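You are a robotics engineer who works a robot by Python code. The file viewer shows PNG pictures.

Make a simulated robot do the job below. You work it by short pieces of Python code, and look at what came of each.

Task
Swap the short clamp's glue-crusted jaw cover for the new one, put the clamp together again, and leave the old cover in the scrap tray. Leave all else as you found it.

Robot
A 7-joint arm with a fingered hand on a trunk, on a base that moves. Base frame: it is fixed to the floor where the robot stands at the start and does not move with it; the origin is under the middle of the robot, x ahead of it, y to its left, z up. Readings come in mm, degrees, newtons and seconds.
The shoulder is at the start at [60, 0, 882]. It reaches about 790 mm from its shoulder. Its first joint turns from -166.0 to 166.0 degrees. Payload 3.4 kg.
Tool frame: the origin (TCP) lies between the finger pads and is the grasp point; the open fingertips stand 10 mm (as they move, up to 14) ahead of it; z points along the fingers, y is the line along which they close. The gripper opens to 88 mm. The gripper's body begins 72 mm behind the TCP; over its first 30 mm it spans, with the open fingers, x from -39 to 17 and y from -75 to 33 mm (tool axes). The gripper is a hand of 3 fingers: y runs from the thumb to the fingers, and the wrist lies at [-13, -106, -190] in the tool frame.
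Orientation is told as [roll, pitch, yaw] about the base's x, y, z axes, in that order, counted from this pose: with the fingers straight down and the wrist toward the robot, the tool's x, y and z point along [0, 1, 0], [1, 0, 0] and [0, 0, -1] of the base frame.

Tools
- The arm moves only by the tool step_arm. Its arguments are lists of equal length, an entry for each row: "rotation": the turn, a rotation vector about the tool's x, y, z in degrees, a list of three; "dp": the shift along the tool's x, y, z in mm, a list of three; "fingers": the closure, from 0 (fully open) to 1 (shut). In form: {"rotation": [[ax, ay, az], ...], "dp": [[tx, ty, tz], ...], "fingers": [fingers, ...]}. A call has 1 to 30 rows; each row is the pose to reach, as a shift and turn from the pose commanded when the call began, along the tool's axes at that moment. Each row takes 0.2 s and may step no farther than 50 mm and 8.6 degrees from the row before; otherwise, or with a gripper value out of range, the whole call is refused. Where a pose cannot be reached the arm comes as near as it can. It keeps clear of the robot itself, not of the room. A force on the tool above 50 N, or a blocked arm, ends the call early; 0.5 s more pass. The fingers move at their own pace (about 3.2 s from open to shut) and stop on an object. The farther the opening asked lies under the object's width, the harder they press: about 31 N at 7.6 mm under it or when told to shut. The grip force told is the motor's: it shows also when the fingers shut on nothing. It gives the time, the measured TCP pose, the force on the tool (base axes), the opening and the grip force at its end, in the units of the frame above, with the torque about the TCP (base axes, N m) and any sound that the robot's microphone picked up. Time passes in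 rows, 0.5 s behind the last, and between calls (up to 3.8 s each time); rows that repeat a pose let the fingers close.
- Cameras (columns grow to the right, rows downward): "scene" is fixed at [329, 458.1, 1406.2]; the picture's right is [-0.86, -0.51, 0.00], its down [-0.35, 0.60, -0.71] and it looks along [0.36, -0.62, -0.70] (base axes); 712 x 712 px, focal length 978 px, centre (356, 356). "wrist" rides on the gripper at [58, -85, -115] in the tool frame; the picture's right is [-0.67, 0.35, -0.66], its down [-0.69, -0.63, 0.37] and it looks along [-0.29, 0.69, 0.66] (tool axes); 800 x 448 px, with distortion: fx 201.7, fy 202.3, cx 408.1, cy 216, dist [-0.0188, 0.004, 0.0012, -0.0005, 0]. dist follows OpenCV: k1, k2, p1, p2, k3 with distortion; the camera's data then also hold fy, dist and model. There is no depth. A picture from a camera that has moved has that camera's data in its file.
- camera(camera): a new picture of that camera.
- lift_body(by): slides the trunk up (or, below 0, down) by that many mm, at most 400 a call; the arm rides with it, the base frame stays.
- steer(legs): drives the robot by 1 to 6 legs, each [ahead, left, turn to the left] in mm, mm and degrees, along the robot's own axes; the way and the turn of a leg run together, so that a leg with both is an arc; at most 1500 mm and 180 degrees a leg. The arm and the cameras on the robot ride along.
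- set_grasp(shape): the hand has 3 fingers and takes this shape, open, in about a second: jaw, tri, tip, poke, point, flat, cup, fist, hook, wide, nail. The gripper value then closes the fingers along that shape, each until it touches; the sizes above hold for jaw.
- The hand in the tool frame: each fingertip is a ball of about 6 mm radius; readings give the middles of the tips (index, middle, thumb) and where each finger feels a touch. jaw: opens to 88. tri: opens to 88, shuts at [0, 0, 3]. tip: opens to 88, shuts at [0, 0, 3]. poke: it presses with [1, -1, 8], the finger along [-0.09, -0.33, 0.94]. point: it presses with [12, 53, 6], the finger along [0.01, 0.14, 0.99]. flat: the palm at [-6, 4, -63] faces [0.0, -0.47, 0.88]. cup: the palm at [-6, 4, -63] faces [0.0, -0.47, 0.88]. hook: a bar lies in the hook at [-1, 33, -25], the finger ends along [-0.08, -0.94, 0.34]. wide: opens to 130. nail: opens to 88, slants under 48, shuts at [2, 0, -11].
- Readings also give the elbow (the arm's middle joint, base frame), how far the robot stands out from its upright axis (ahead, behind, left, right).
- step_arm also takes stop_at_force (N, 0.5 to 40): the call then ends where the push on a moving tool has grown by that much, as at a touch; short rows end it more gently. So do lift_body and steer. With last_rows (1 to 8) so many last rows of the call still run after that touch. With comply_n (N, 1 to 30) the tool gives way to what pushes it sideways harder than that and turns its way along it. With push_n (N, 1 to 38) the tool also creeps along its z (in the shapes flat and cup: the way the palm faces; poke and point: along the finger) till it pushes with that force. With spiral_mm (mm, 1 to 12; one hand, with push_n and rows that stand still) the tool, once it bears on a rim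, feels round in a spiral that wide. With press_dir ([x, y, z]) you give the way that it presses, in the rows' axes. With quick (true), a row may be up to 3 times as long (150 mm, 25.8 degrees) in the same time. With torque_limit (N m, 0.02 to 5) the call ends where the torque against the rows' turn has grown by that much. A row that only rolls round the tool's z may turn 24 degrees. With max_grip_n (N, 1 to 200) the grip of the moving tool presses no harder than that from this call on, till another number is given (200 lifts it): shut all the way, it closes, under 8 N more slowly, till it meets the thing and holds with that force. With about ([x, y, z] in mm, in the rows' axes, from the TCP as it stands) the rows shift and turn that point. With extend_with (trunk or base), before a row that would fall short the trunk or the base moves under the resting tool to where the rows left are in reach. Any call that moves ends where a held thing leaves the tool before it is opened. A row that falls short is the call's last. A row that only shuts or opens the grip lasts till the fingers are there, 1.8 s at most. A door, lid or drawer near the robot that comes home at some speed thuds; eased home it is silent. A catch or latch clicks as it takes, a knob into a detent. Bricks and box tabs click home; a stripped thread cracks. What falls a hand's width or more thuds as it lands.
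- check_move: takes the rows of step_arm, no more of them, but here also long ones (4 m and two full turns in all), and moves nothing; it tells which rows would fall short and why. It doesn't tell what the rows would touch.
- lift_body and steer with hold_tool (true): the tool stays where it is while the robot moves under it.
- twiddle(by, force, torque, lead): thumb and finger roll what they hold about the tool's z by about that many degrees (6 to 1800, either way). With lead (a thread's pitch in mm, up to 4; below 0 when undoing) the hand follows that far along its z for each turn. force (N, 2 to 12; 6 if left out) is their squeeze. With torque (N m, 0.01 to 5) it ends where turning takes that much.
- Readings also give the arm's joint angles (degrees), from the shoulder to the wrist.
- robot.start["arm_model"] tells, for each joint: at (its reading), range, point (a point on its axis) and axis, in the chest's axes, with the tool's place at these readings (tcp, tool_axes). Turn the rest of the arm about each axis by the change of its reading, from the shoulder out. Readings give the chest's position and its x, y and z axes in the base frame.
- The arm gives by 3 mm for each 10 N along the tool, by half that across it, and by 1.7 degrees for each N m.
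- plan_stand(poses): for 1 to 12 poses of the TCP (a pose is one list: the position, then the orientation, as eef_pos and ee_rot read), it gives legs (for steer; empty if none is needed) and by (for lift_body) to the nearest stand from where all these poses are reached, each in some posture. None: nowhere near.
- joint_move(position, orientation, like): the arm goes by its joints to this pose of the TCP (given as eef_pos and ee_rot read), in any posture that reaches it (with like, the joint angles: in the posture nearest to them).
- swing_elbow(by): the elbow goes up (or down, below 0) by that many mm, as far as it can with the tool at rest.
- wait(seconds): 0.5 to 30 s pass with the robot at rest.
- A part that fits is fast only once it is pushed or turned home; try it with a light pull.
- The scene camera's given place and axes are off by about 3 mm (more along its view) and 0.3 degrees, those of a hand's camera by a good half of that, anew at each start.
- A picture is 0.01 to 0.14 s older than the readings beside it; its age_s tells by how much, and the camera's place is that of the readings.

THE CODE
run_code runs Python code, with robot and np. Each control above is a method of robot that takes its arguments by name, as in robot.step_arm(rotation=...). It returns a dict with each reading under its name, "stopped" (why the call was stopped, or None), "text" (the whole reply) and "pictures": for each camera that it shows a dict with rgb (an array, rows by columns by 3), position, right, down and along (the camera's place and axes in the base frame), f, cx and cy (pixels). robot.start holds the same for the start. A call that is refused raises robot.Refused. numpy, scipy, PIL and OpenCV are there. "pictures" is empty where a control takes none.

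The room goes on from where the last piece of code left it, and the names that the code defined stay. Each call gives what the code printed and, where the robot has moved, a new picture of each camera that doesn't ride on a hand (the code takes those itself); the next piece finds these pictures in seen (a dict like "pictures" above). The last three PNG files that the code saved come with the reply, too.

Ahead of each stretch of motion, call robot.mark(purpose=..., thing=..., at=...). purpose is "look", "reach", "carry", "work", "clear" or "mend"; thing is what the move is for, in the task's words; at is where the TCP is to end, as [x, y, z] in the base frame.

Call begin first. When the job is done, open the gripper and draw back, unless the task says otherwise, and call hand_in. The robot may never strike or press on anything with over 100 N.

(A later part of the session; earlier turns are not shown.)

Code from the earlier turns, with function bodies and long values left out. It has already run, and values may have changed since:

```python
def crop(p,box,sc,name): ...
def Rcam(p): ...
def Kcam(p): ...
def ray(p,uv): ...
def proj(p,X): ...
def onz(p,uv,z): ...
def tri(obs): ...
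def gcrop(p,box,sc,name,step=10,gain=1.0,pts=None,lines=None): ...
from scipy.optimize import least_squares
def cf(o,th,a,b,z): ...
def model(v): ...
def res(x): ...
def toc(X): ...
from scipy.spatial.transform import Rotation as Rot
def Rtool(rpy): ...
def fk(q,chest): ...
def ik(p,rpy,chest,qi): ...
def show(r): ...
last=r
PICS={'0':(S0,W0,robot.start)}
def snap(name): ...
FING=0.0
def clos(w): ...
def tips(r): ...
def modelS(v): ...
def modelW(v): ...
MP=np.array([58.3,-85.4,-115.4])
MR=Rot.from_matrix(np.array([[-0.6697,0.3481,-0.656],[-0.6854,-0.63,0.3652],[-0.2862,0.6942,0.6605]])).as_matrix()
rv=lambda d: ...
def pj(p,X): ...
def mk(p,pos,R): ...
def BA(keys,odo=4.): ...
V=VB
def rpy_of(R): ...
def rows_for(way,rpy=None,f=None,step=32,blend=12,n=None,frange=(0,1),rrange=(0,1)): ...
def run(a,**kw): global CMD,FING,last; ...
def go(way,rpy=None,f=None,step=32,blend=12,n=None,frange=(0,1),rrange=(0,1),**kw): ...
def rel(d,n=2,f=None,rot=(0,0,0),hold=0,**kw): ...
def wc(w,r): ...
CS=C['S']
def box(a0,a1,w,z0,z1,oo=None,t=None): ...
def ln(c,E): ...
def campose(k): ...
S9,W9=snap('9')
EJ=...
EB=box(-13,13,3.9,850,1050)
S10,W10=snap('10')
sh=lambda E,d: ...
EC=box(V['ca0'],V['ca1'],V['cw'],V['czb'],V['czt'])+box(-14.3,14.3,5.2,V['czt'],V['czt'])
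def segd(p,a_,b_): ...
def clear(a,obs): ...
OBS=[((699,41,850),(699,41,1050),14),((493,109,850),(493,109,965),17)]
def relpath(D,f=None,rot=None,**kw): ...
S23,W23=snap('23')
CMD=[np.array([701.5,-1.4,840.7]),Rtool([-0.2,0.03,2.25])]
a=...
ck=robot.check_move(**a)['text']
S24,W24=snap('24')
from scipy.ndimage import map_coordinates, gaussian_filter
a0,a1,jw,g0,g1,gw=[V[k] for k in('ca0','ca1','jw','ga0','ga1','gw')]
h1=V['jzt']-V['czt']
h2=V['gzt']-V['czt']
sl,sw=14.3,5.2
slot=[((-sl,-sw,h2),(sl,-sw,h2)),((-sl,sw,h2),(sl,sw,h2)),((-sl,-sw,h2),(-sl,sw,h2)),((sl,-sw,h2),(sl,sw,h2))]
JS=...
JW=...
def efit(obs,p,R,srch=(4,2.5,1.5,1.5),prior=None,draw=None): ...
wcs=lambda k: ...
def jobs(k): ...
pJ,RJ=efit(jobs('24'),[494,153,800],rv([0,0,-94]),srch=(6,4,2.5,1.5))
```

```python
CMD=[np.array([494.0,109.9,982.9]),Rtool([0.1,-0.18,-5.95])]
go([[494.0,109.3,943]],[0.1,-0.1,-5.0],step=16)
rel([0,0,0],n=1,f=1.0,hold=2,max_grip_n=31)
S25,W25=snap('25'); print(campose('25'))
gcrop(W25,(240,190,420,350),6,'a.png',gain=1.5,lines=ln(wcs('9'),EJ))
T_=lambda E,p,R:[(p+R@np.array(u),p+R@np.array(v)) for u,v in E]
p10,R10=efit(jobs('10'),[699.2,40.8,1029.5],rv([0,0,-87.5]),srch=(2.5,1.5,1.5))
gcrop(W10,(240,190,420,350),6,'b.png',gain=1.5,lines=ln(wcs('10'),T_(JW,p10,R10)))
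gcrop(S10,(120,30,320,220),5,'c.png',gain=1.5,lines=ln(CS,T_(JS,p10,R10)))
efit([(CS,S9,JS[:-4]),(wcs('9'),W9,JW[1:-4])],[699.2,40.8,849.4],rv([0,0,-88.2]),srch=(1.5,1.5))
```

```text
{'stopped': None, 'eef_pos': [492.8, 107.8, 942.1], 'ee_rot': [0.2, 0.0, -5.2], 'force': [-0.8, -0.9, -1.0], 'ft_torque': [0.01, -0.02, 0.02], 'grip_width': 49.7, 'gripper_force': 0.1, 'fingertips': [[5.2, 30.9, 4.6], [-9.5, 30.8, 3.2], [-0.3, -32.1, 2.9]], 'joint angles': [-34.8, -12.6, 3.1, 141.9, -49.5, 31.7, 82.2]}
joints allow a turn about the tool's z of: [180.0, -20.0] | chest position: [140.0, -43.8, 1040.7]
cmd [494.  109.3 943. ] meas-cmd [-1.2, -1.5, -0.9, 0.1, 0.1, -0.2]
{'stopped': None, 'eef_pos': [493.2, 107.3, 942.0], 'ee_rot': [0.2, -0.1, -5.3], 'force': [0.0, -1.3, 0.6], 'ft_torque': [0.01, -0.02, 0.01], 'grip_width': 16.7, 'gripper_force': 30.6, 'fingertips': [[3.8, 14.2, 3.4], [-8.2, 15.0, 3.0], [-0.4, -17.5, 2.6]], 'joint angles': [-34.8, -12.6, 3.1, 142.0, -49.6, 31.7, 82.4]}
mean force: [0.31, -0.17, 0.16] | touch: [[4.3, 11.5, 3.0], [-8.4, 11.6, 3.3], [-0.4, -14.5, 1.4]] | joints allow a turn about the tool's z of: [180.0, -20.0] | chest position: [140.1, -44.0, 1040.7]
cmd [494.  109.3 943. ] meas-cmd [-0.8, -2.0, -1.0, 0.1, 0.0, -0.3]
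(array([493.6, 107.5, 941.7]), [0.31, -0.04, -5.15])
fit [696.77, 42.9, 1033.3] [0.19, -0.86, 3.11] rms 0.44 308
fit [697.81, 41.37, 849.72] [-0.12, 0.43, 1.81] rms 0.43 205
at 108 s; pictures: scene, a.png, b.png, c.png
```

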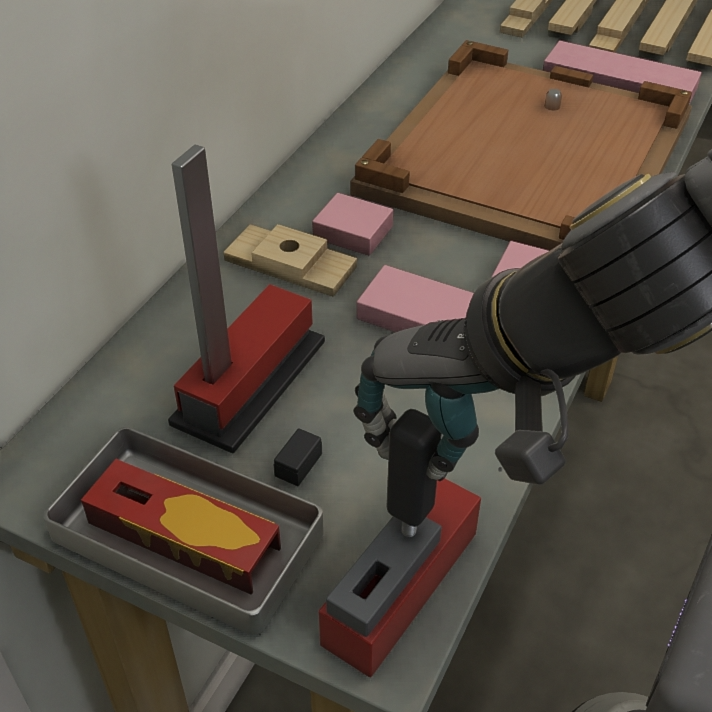

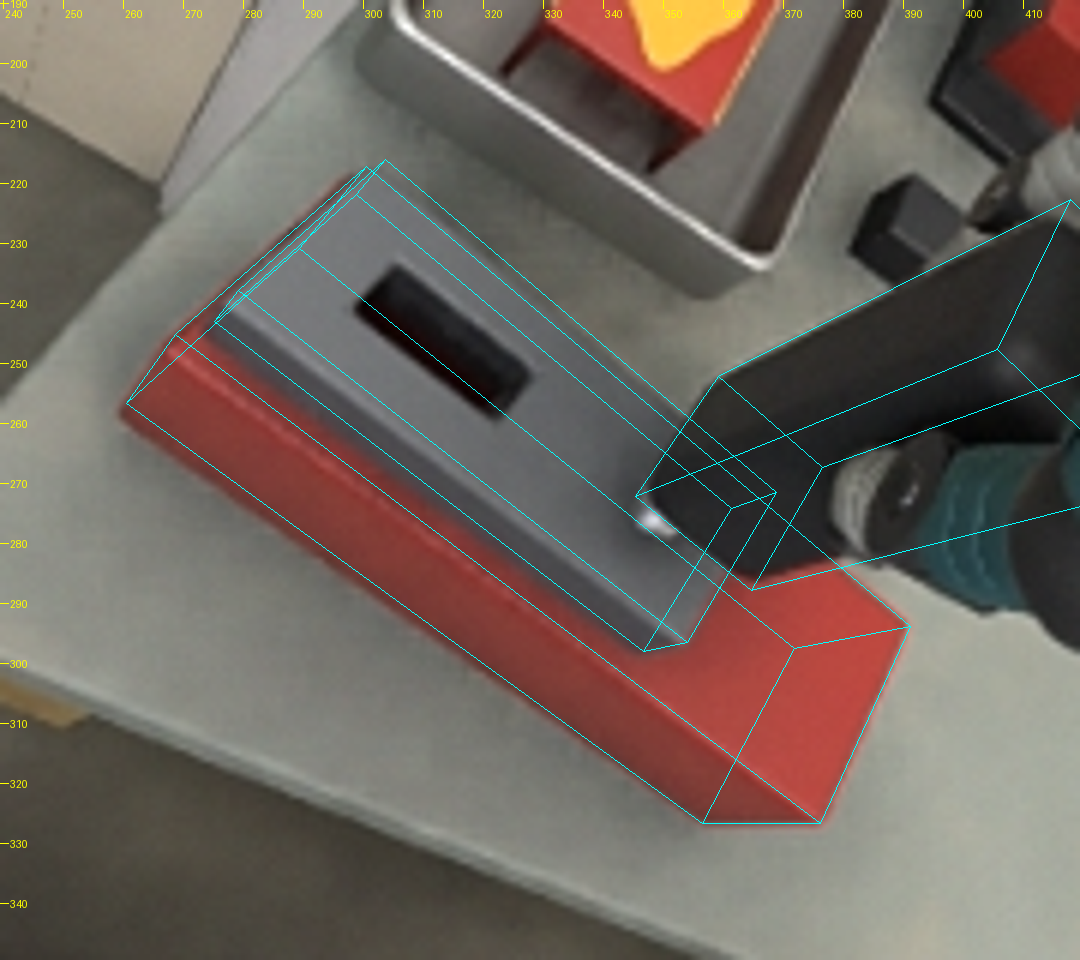

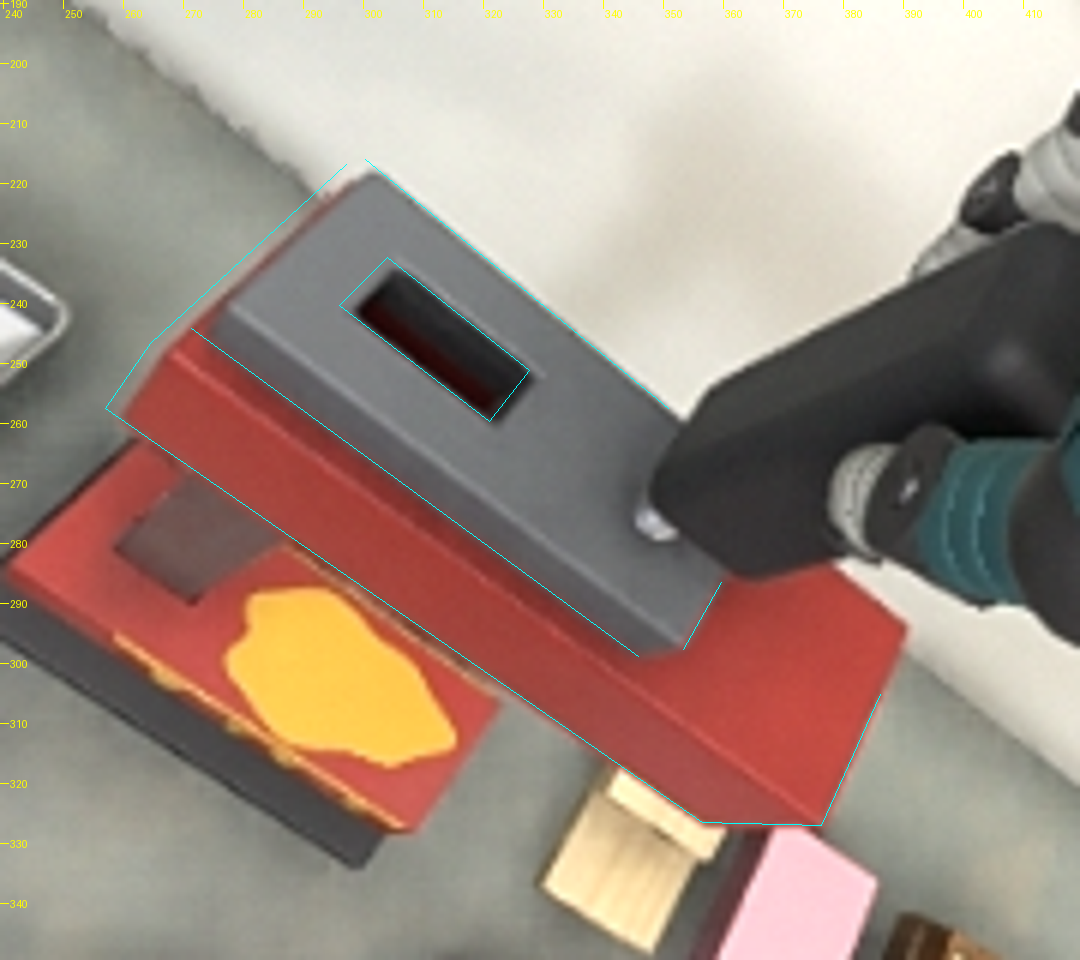

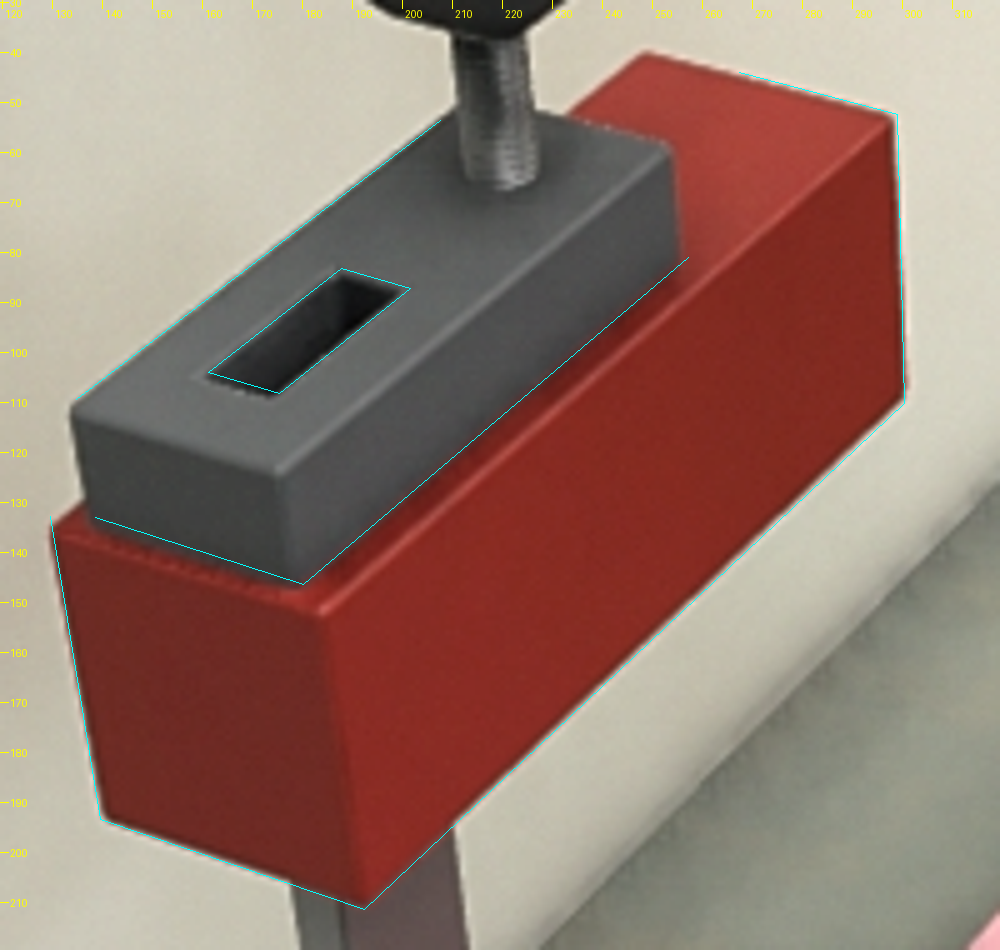

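```python
CMD=[np.array([493.3,107.8,942.2]),Rtool([0.2,-0.05,-5.2])]
a=rows_for([[493.3,107.8,1060],[615,35,1222],[701.6,-2.8,1228],[701.6,-2.8,1203]],[0.2,-0.1,1.6],step=36,blend=14,rrange=(0.2,0.8))
ck=robot.check_move(**a)['text']; print(ck)
robot.mark(purpose='carry',thing="the short clamp's sliding jaw",at=[701.6,-2.8,993])
if ck.startswith('every'): run(a)
S26,W26=snap('26'); print(campose('26'))
def tool(k):
    s,w,r=PICS[k]; R=Rot.from_matrix([Rtool(r['ee_rot']),Rcam(w).T@MR]).mean().as_matrix(); return (np.array(r['eef_pos'])+w['position']-R@MP)/2,R
def jfit(k):
    pt,Rt=tool(k); z=pt[2]-143.6
    print(k,'tool',pt)
    pw=efit([(wcs(k),PICS[k][1],JW)],pt+[-2.5,44,-143.6],rv([0,0,-87.8]),srch=(4,3,2,1.5),prior=lambda p,R:[(p[2]-z)*3])
    ps=efit([(CS,PICS[k][0],JS)],pw[0],pw[1],srch=(6,4,3,2),prior=lambda p,R:[(p[2]-z)*10])
    return pw,ps
for k in ('10','11','26'): pw,ps=jfit(k)
gcrop(W26,(240,190,420,350),6,'a.png',gain=1.5,lines=ln(wcs('26'),T_(JW,*pw)))
gcrop(S26,(110,0,320,200),5,'b.png',gain=1.5,lines=ln(CS,T_(JS,*ps)+EB))
```

```text
every row is in reach
fingertips at the last pose, as now bent (base frame): [[717.0, 2.0, 1200.0], [719.0, -10.0, 1200.0], [687.0, -3.0, 1201.0]]
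{'stopped': None, 'eef_pos': [704.0, -3.2, 1202.5], 'ee_rot': [0.1, 0.3, 1.5], 'force': [0.1, 0.6, -7.0], 'ft_torque': [-0.02, 0.0, -0.01], 'grip_width': 15.5, 'gripper_force': 30.4, 'fingertips': [[6.2, 13.4, 2.7], [-8.2, 15.0, 3.0], [-0.8, -18.5, 2.0]], 'joint angles': [-24.7, 18.7, -31.0, 58.4, 12.4, 68.5, -3.9]}
touch: [[6.1, 10.4, 3.1], [-8.8, 11.8, 2.4], [0.9, -13.8, 2.6]] | joints allow a turn about the tool's z of: [60.0, -50.0] | chest position: [140.9, -43.9, 1040.8]
cmd [ 701.6   -2.8 1203. ] meas-cmd [2.4, -0.4, -0.5, -0.1, 0.4, -0.1]
(array([ 704. ,   -1.6, 1201.8]), [0.14, 0.29, 1.61])
10 tool [ 700.6   -2.7 1173.6]
fit [696.95, 40.8, 1030.17] [-0.03, 0.35, 2.84] rms 0.35 148
fit [700.14, 39.19, 1030.01] [-0.52, -0.52, 2.5] rms 0.45 207
11 tool [ 701.3   -3.  1207.9]
fit [697.15, 40.03, 1064.38] [-0.18, 0.22, 3.05] rms 0.30 147
fit [698.52, 39.11, 1064.3] [-0.98, -0.58, 2.66] rms 0.42 200
26 tool [ 704.    -2.5 1202.2]
fit [695.78, 38.96, 1058.51] [-0.9, 7.4, 5.53] rms 0.39 97
fit [698.12, 38.65, 1058.56] [-1.72, -0.17, 5.75] rms 0.50 209
at 113 s; pictures: scene, a.png, b.png
```

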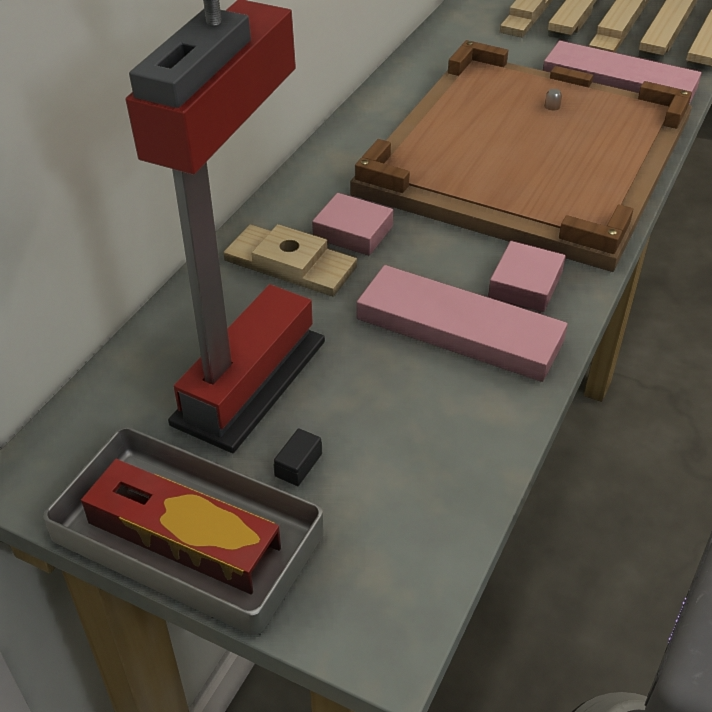

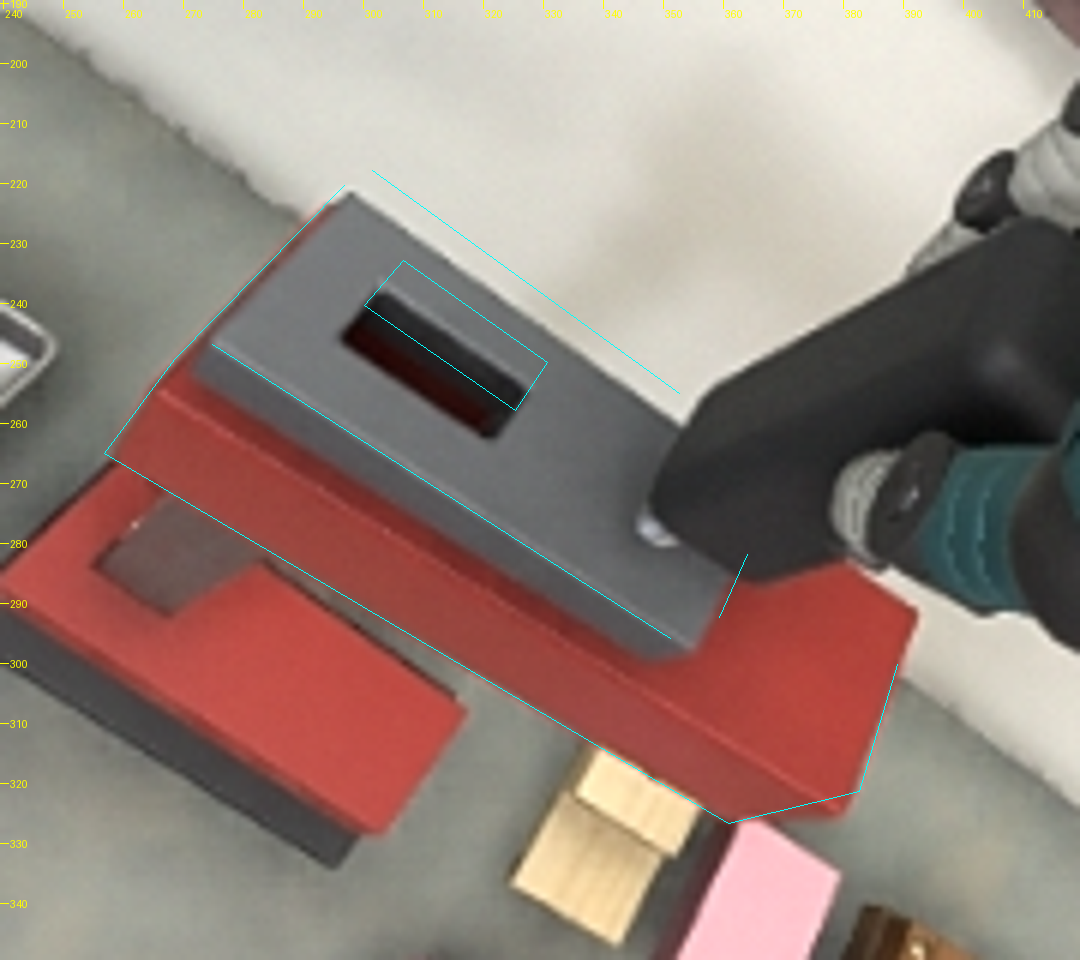

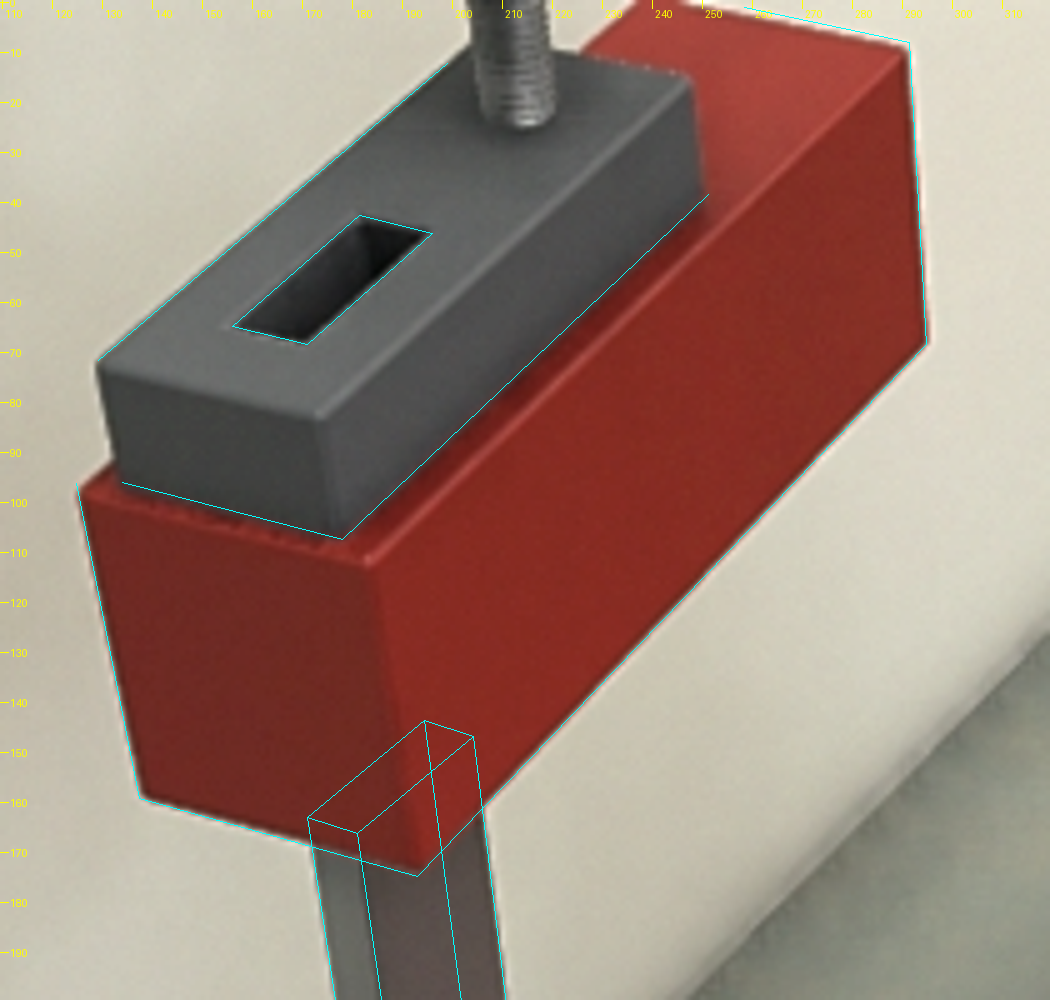

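```python
FIT={}
for k in ('10','11','26'):
    pt,Rt=tool(k); print(k,pt)
    pr=lambda p,R:[((p+R@[45,0,143.2])[2]-pt[2])*6]
    ps_=efit([(CS,PICS[k][0],JS)],[699,39,pt[2]-144],rv([-1,0,0])@rv([0,0,-84.3 if k=='26' else -87.4]),srch=(6,4,3,2),prior=pr)
    pw_=efit([(wcs(k),PICS[k][1],JW)],*ps_,srch=(3,2.5,2,1.5),prior=pr)
    pb_=efit(jobs(k),*ps_,srch=(4,3,2,2),prior=pr)
    FIT[k]=(ps_,pw_,pb_)
    print(' handle in tool',[ (q[0]+q[1]@[46,0,143.2]-pt)@Rt for q in FIT[k]])
gcrop(W26,(240,190,420,350),6,'a.png',gain=1.5,lines=ln(wcs('26'),T_(JW,*pw_)+EC))
gcrop(W10,(220,190,420,350),6,'b.png',gain=1.5,lines=ln(wcs('10'),T_(JW,*FIT['10'][1])+EC))
```

```text
10 [ 700.6   -2.7 1173.6]
fit [700.17, 39.17, 1029.99] [-0.53, -0.54, 2.49] rms 0.45 207
fit [696.77, 41.07, 1030.69] [0.32, 0.31, 2.97] rms 0.33 147
fit [697.71, 41.81, 1032.27] [-0.09, -0.95, 2.94] rms 0.95 355
 handle in tool [array([-2.8,  0.1,  0. ]), array([-2.9, -0.7, -0. ]), array([-1.2, -2.9, -1.9])]
11 [ 701.3   -3.  1207.9]
fit [698.88, 38.68, 1063.96] [-0.99, -0.51, 2.61] rms 0.42 200
fit [697.0, 40.19, 1064.75] [0.04, 0.21, 3.17] rms 0.28 146
fit [697.75, 39.81, 1064.78] [-0.78, -0.43, 2.81] rms 0.50 348
 handle in tool [array([-1.8, -1.8, -0. ]), array([-2.8, -1.3, -0. ]), array([-1.2, -2.5, -0.7])]
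26 [ 704.    -2.5 1202.2]
fit [699.1, 37.57, 1057.69] [-1.7, -0.06, 5.6] rms 0.48 207
fit [696.68, 38.74, 1058.14] [-1.14, 0.63, 5.56] rms 0.31 147
fit [697.57, 39.22, 1059.0] [-1.39, -0.33, 5.85] rms 0.72 355
 handle in tool [array([-1.5, -1. , -0. ]), array([-1.5, -1.6, -0. ]), array([-0.6, -2.9, -1.1])]
at 113 s; pictures: a.png, b.png
```

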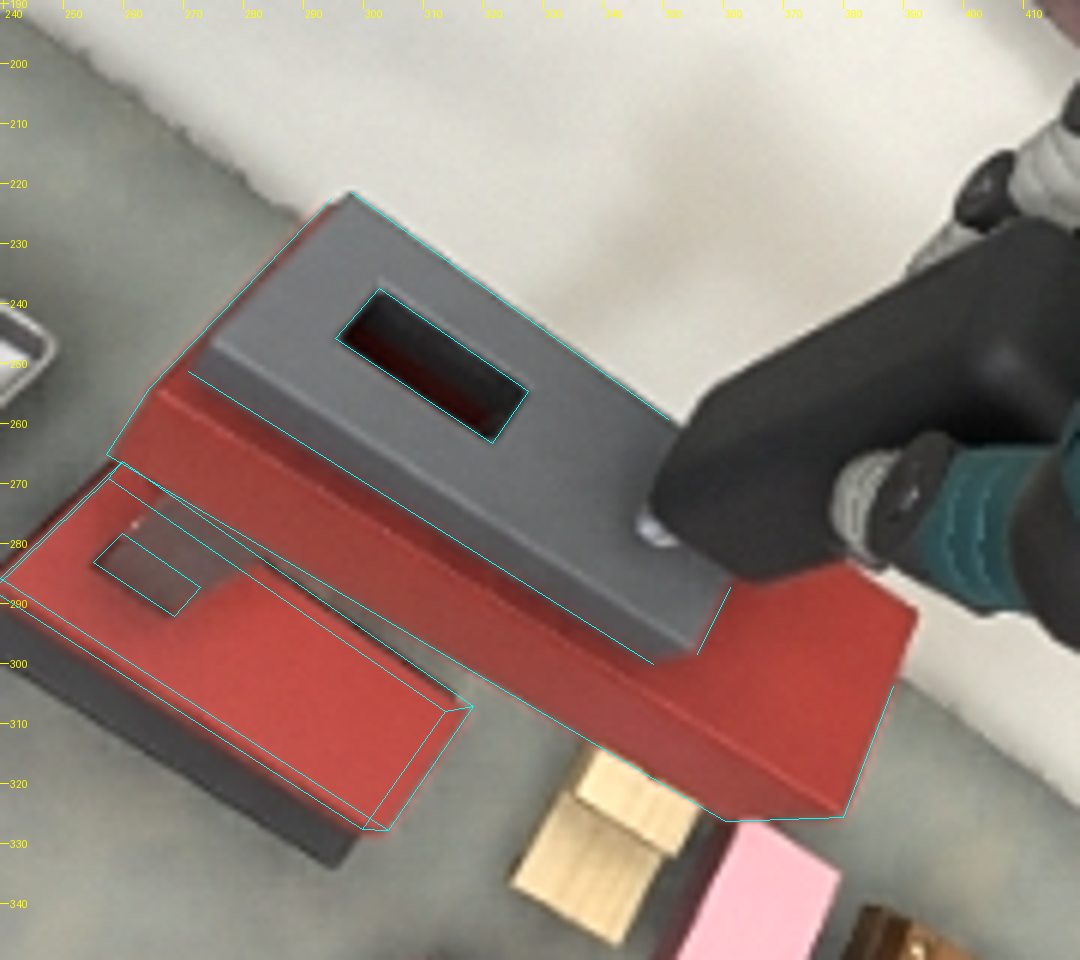

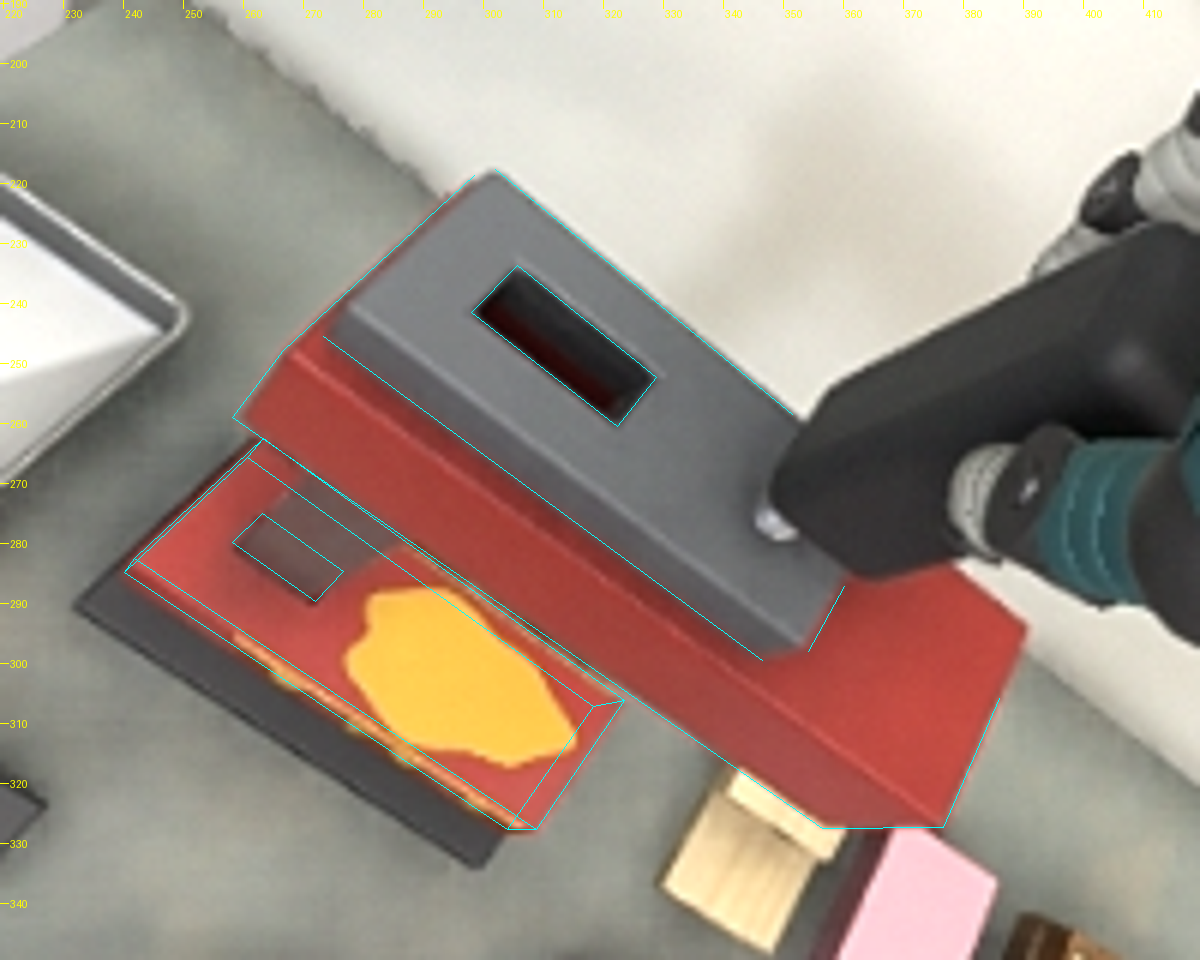

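```python
CMD=[np.array([703.8,-2.6,1202.3]),Rtool([0.13,0.28,1.56])]
pS=np.array([697.9,38.2,1058.0]); rot=np.array([1.3,-0.3,-3.6]); tgt=np.array([699.2,40.8,1054])
d=tgt+rv(rot)@(CMD[0]-pS)-CMD[0]; print(d)
rel(d,n=4,rot=rot)
S27,W27=snap('27'); print(campose('27'))
def jfit(k,yaw=-88):
    pt,Rt=tool(k); print(k,pt)
    pr=lambda p,R:[((p+R@[45,0,143.2])[2]-pt[2])*6]
    ps_=efit([(CS,PICS[k][0],JS)],[699.5,40,pt[2]-143.5],rv([0,0,yaw]),srch=(6,4,3,2),prior=pr)
    pw_=efit([(wcs(k),PICS[k][1],JW)],ps_[0]+[-2.5,1.5,0],ps_[1],srch=(3,2.5,2,1.5),prior=pr)
    print('avg',(ps_[0]+pw_[0])/2); return ps_,pw_
ps,pw=jfit('27')
gcrop(W27,(240,190,420,350),5,'a.png',gain=1.5,lines=ln(wcs('27'),T_(JW,*pw)))
gcrop(S27,(110,0,320,200),4,'b.png',gain=1.5,lines=ln(CS,T_(JS,*ps)+EB))
```

```text
[-2.1 -0.9 -4.9]
{'stopped': None, 'eef_pos': [703.4, -2.9, 1196.7], 'ee_rot': [1.6, 0.0, -1.9], 'force': [-0.5, 0.0, -6.2], 'ft_torque': [-0.01, 0.0, 0.0], 'grip_width': 15.4, 'gripper_force': 30.8, 'fingertips': [[4.8, 14.9, 2.4], [-9.5, 15.8, 2.0], [1.6, -18.1, 1.7]], 'joint angles': [-26.4, 17.0, -31.8, 61.9, 10.5, 66.2, 0.3]}
touch: [[5.3, 11.7, 2.8], [-9.8, 11.7, 4.1], [1.5, -14.8, 1.8]] | joints allow a turn about the tool's z of: [60.0, -60.0] | chest position: [139.4, -43.6, 1040.9]
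cmd [ 701.7   -3.5 1197.4] meas-cmd [1.73, 0.63, -0.66, 0.17, 0.01, 0.14]
(array([ 702.3,   -3.4, 1196.6]), [1.51, -0.02, -1.76])
27 [ 702.8   -3.2 1196.6]
fit [705.71, 35.47, 1052.08] [-1.83, -0.69, -3.1] rms 0.44 209
fit [702.77, 37.14, 1052.28] [-1.56, 0.14, -2.73] rms 0.28 146
avg [ 704.2   36.3 1052.2]
at 114 s; pictures: scene, a.png, b.png
```

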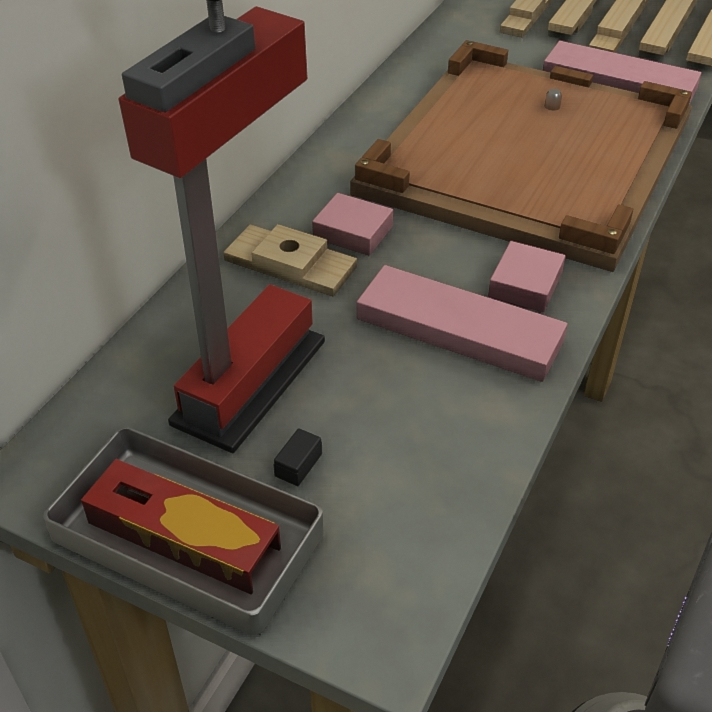

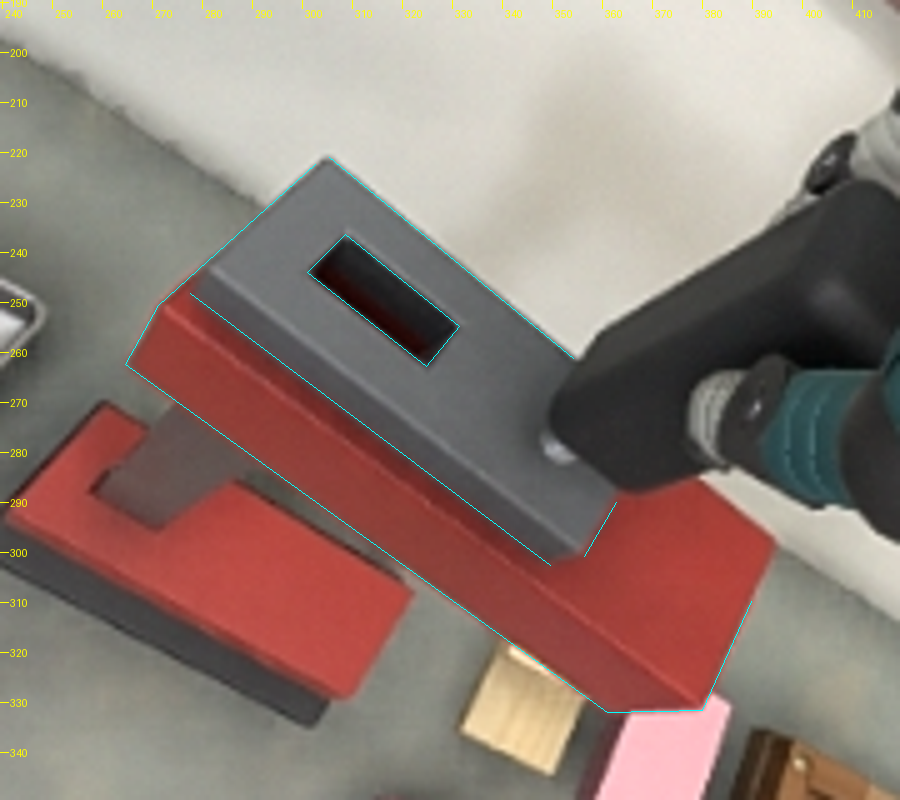

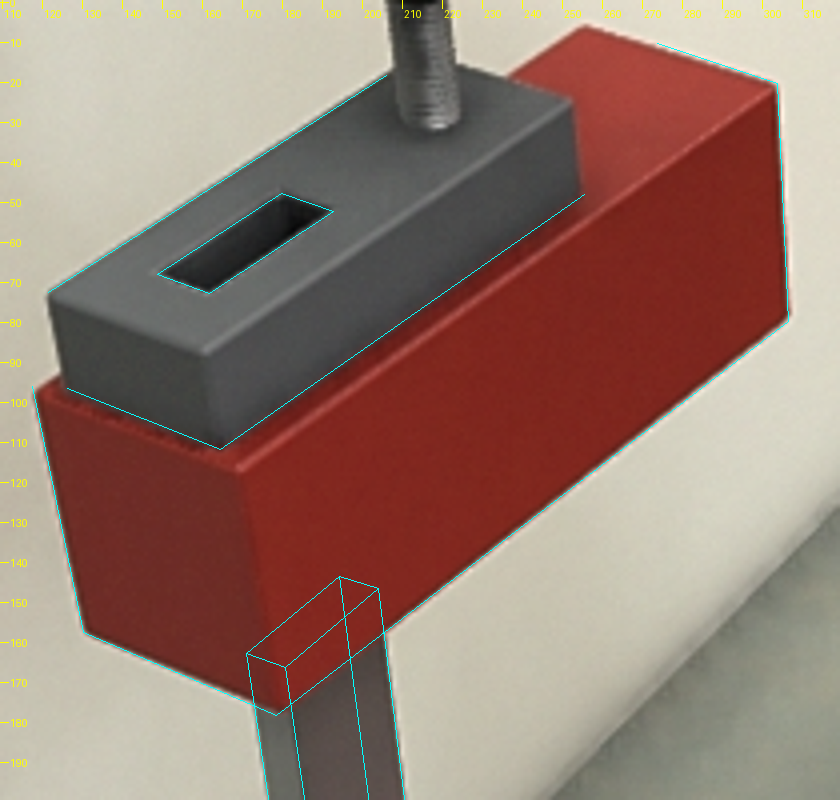

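```python
S28,W28=snap('28'); S29,W29=snap('29')
print(campose('28'))
for k in ('28','29'): ps,pw=jfit(k,-91)
gcrop(W29,(240,190,420,350),5,'a.png',gain=1.5,lines=ln(wcs('29'),T_(JW,*pw)))
gcrop(S29,(110,0,320,200),4,'b.png',gain=1.5,lines=ln(CS,T_(JS,*ps)+EB))
```

```text
(array([ 702.3,   -3.4, 1196.6]), [1.51, -0.02, -1.76])
28 [ 702.8   -3.2 1196.6]
fit [705.69, 35.47, 1052.08] [-1.83, -0.68, -3.09] rms 0.44 209
fit [702.75, 37.16, 1052.29] [-1.55, 0.14, -2.72] rms 0.28 146
avg [ 704.2   36.3 1052.2]
29 [ 702.8   -3.2 1196.6]
fit [705.69, 35.48, 1052.09] [-1.82, -0.68, -3.08] rms 0.43 209
fit [702.79, 37.14, 1052.28] [-1.56, 0.12, -2.75] rms 0.28 146
avg [ 704.2   36.3 1052.2]
at 114 s; pictures: a.png, b.png
```

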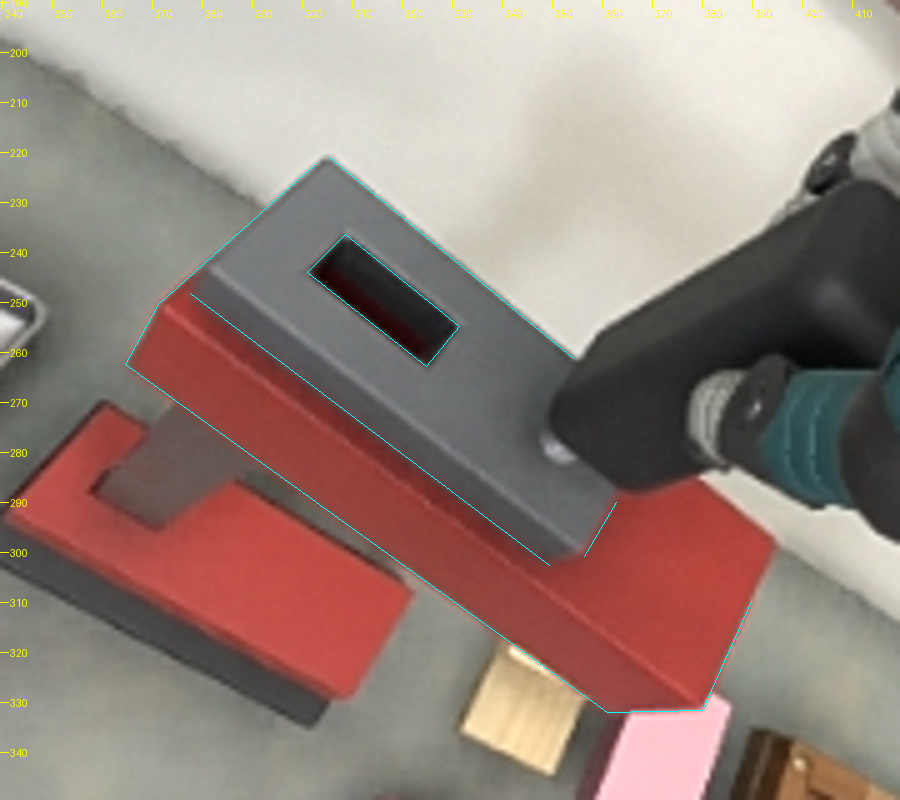

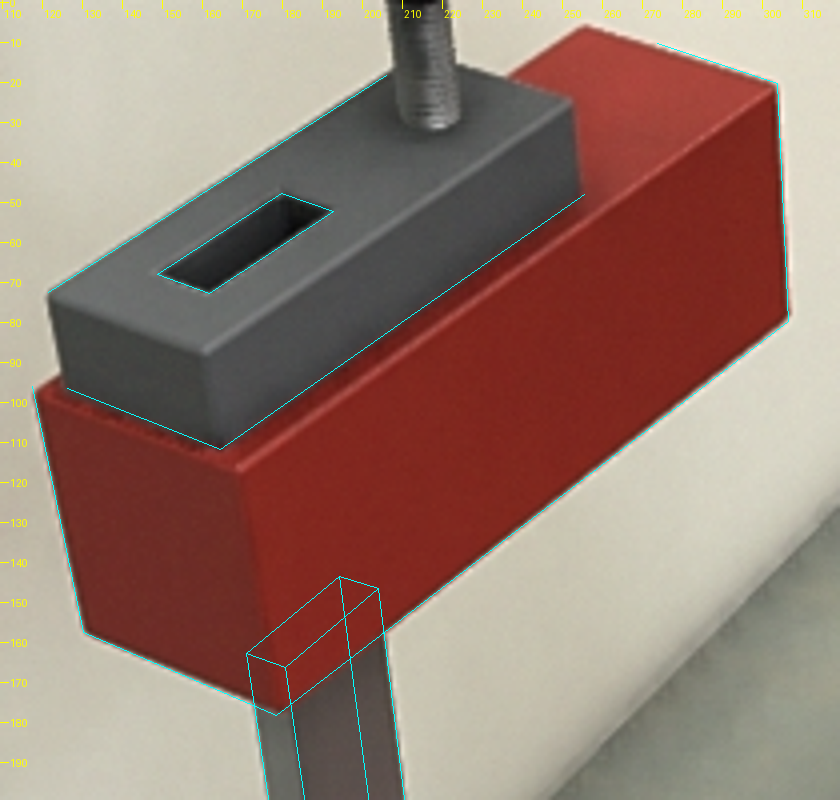

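```python
def smooth(d,rot=(0,0,0),n=8,**kw):
    t=np.arange(1,n+1)/n; u=(3*t**2-2*t**3)[:,None]; return relpath(u*np.array(d,float),rot=u*np.array(rot,float),**kw)
CMD=[np.array([702.6,-3.2,1196.7]),Rtool([1.5,0,-1.87])]
pS=np.array([704.2,36.3,1052.2]); rot=np.array([0,0,4.4]); tgt=np.array([699.4,40.7,1053])
d=tgt+rv(rot)@(CMD[0]-pS)-CMD[0]; print(d)
smooth(d,rot,n=9)
S30,W30=snap('30'); print(campose('30'))
ps,pw=jfit('30',-88)
gcrop(W30,(240,190,420,350),5,'a.png',gain=1.5,lines=ln(wcs('30'),T_(JW,*pw)))
gcrop(S30,(110,0,320,200),4,'b.png',gain=1.5,lines=ln(CS,T_(JS,*ps)+EB))
```

```text
[-1.8  4.4  0.8]
{'stopped': None, 'eef_pos': [699.0, 1.2, 1199.6], 'ee_rot': [1.1, -0.2, 2.3], 'force': [0.2, -0.5, -5.5], 'ft_torque': [-0.03, -0.05, 0.02], 'grip_width': 15.0, 'gripper_force': 31.1, 'fingertips': [[5.3, 14.5, 3.1], [-9.5, 15.8, 2.0], [-0.7, -16.5, 2.1]], 'joint angles': [-25.5, 16.3, -30.6, 62.3, 12.3, 66.4, -4.1]}
touch: [[4.7, 10.8, 4.5], [-9.5, 11.5, 2.6], [-1.2, -13.4, 1.9]] | joints allow a turn about the tool's z of: [60.0, -50.0] | chest position: [139.3, -43.6, 1040.9]
cmd [ 700.8    1.2 1197.5] meas-cmd [-1.84, 0.01, 2.1, -0.4, -0.2, -0.23]
(array([ 699.8,    2.4, 1198.6]), [1.33, -0.21, 2.36])
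30 [ 699.4    1.6 1199.1]
fit [695.68, 40.23, 1054.57] [-1.79, -0.45, 4.17] rms 0.49 211
fit [694.51, 41.56, 1054.95] [-1.35, -0.06, 4.51] rms 0.34 148
avg [ 695.1   40.9 1054.8]
at 116 s; pictures: scene, a.png, b.png
```

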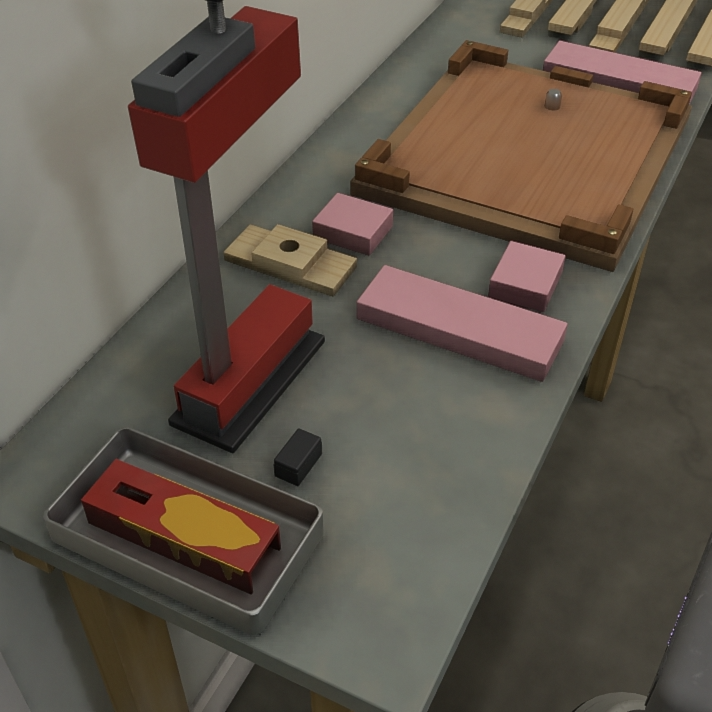

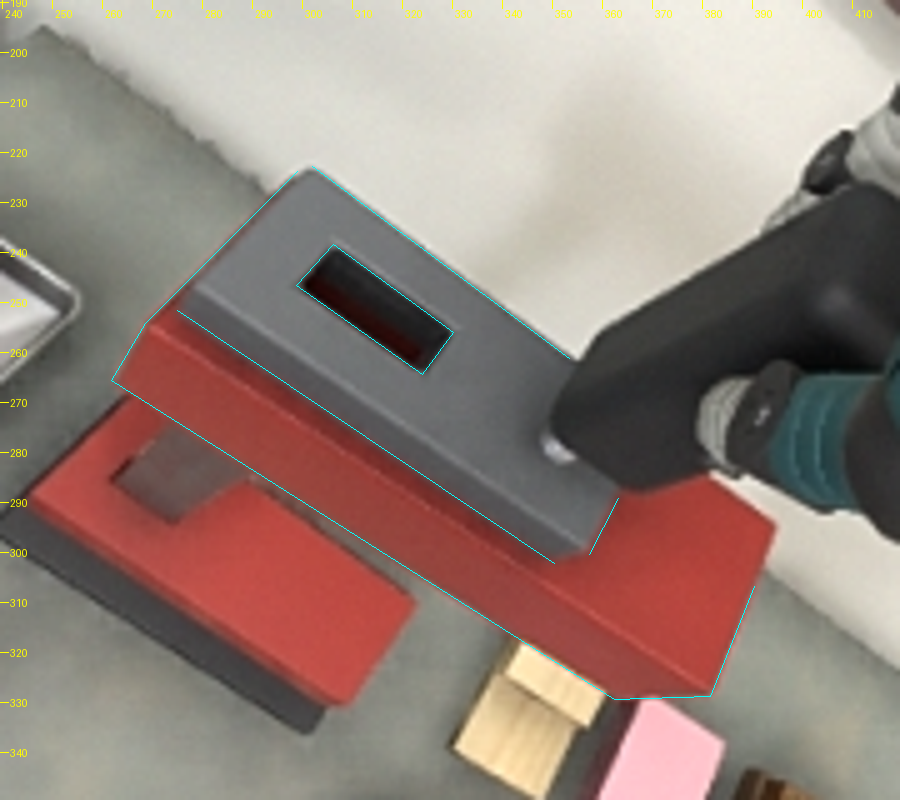

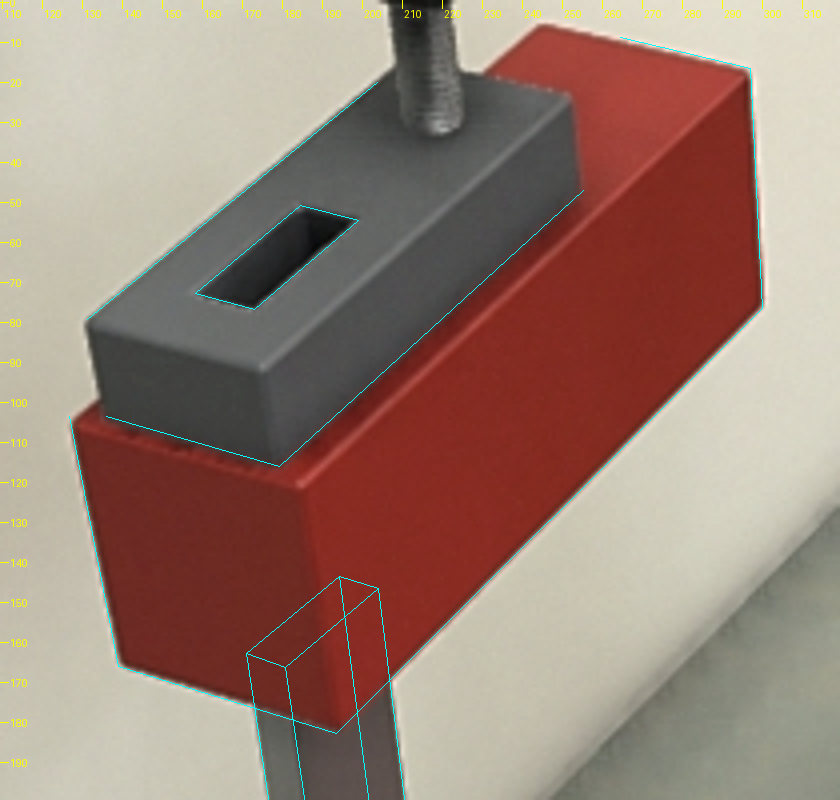

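```python
for k in ('31','32'):
    last=robot.wait(seconds=0.5); show(last); print(last['clock']); snap(k); ps,pw=jfit(k,-86.5)
```

```text
{'stopped': None, 'eef_pos': [699.0, 1.3, 1199.6], 'ee_rot': [1.4, -0.1, 2.3], 'force': [-1.2, 0.1, -5.3], 'ft_torque': [-0.01, -0.03, -0.02], 'grip_width': 15.0, 'gripper_force': 31.1, 'fingertips': [[5.3, 14.5, 3.1], [-9.5, 15.8, 2.0], [-0.7, -16.5, 2.1]], 'joint angles': [-25.5, 16.3, -30.5, 62.2, 12.4, 66.4, -4.2]}
mean force: [0.18, 0.09, -6.23] | touch: [[4.8, 10.5, 4.5], [-9.9, 11.9, 2.2], [-1.2, -14.3, 1.4]] | chest position: [139.4, -43.6, 1040.9]
116.5
31 [ 699.4    1.9 1199.1]
fit [695.83, 39.95, 1054.59] [-1.7, -0.44, 4.48] rms 0.48 211
fit [694.18, 42.29, 1055.09] [-1.07, 0.01, 4.69] rms 0.29 145
avg [ 695.    41.1 1054.8]
{'stopped': None, 'eef_pos': [699.0, 1.3, 1199.6], 'ee_rot': [1.4, -0.1, 2.3], 'force': [-0.2, 0.4, -5.7], 'ft_torque': [0.0, 0.01, 0.07], 'grip_width': 15.0, 'gripper_force': 30.9, 'fingertips': [[5.3, 14.5, 3.1], [-9.5, 15.8, 2.0], [-0.7, -16.5, 2.1]], 'joint angles': [-25.5, 16.3, -30.5, 62.2, 12.4, 66.4, -4.1]}
mean force: [-0.31, 0.31, -6.41] | touch: [[5.4, 10.5, 4.3], [-10.4, 11.7, 2.6], [-1.2, -14.3, 1.6]] | chest position: [139.3, -43.6, 1040.9]
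117.0
32 [ 699.4    1.9 1199.1]
fit [695.83, 39.92, 1054.57] [-1.73, -0.43, 4.48] rms 0.48 211
fit [694.17, 42.2, 1055.05] [-1.14, 0.04, 4.69] rms 0.31 145
avg [ 695.    41.1 1054.8]
at 117 s; pictures: scene
```

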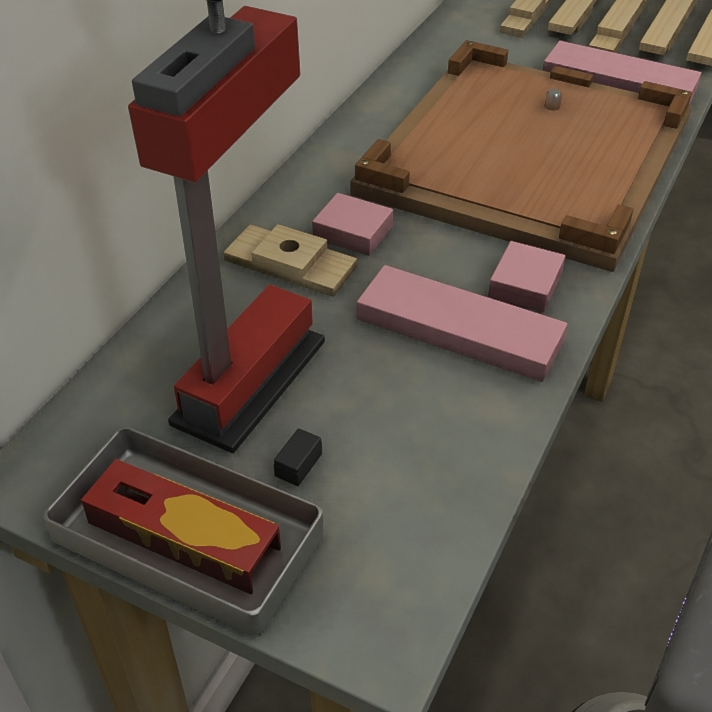

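```python
CMD=[np.array([699.6,1.6,1198.8]),Rtool([1.37,-0.13,2.35])]
smooth([2.4,-0.2,-1.5],[0,0,-1.2],n=6)
S33,W33=snap('33'); print(campose('33'))
ps,pw=jfit('33',-87.5)
```

```text
{'stopped': None, 'eef_pos': [701.0, 0.4, 1196.7], 'ee_rot': [1.2, -0.2, 1.4], 'force': [1.3, -0.1, -5.9], 'ft_torque': [-0.01, -0.02, -0.01], 'grip_width': 15.2, 'gripper_force': 30.8, 'fingertips': [[5.3, 14.5, 3.1], [-8.5, 15.9, 3.5], [-0.1, -17.2, 1.3]], 'joint angles': [-25.7, 16.7, -30.7, 62.1, 11.9, 66.2, -3.0]}
touch: [[4.8, 11.6, 3.5], [-9.2, 12.0, 3.7], [-0.3, -14.2, 2.1]] | joints allow a turn about the tool's z of: [60.0, -50.0] | chest position: [139.4, -43.6, 1040.9]
cmd [ 702.     1.4 1197.3] meas-cmd [-1.0, -1.0, -0.6, -0.17, -0.07, 0.25]
(array([ 700.7,    1.8, 1196.8]), [1.28, -0.25, 1.46])
33 [ 700.8    1.  1196.8]
fit [699.09, 40.11, 1052.19] [-1.82, -0.38, 3.5] rms 0.46 212
fit [696.64, 41.18, 1052.58] [-1.32, 0.06, 3.44] rms 0.29 146
avg [ 697.9   40.6 1052.4]
at 119 s; pictures: scene
```

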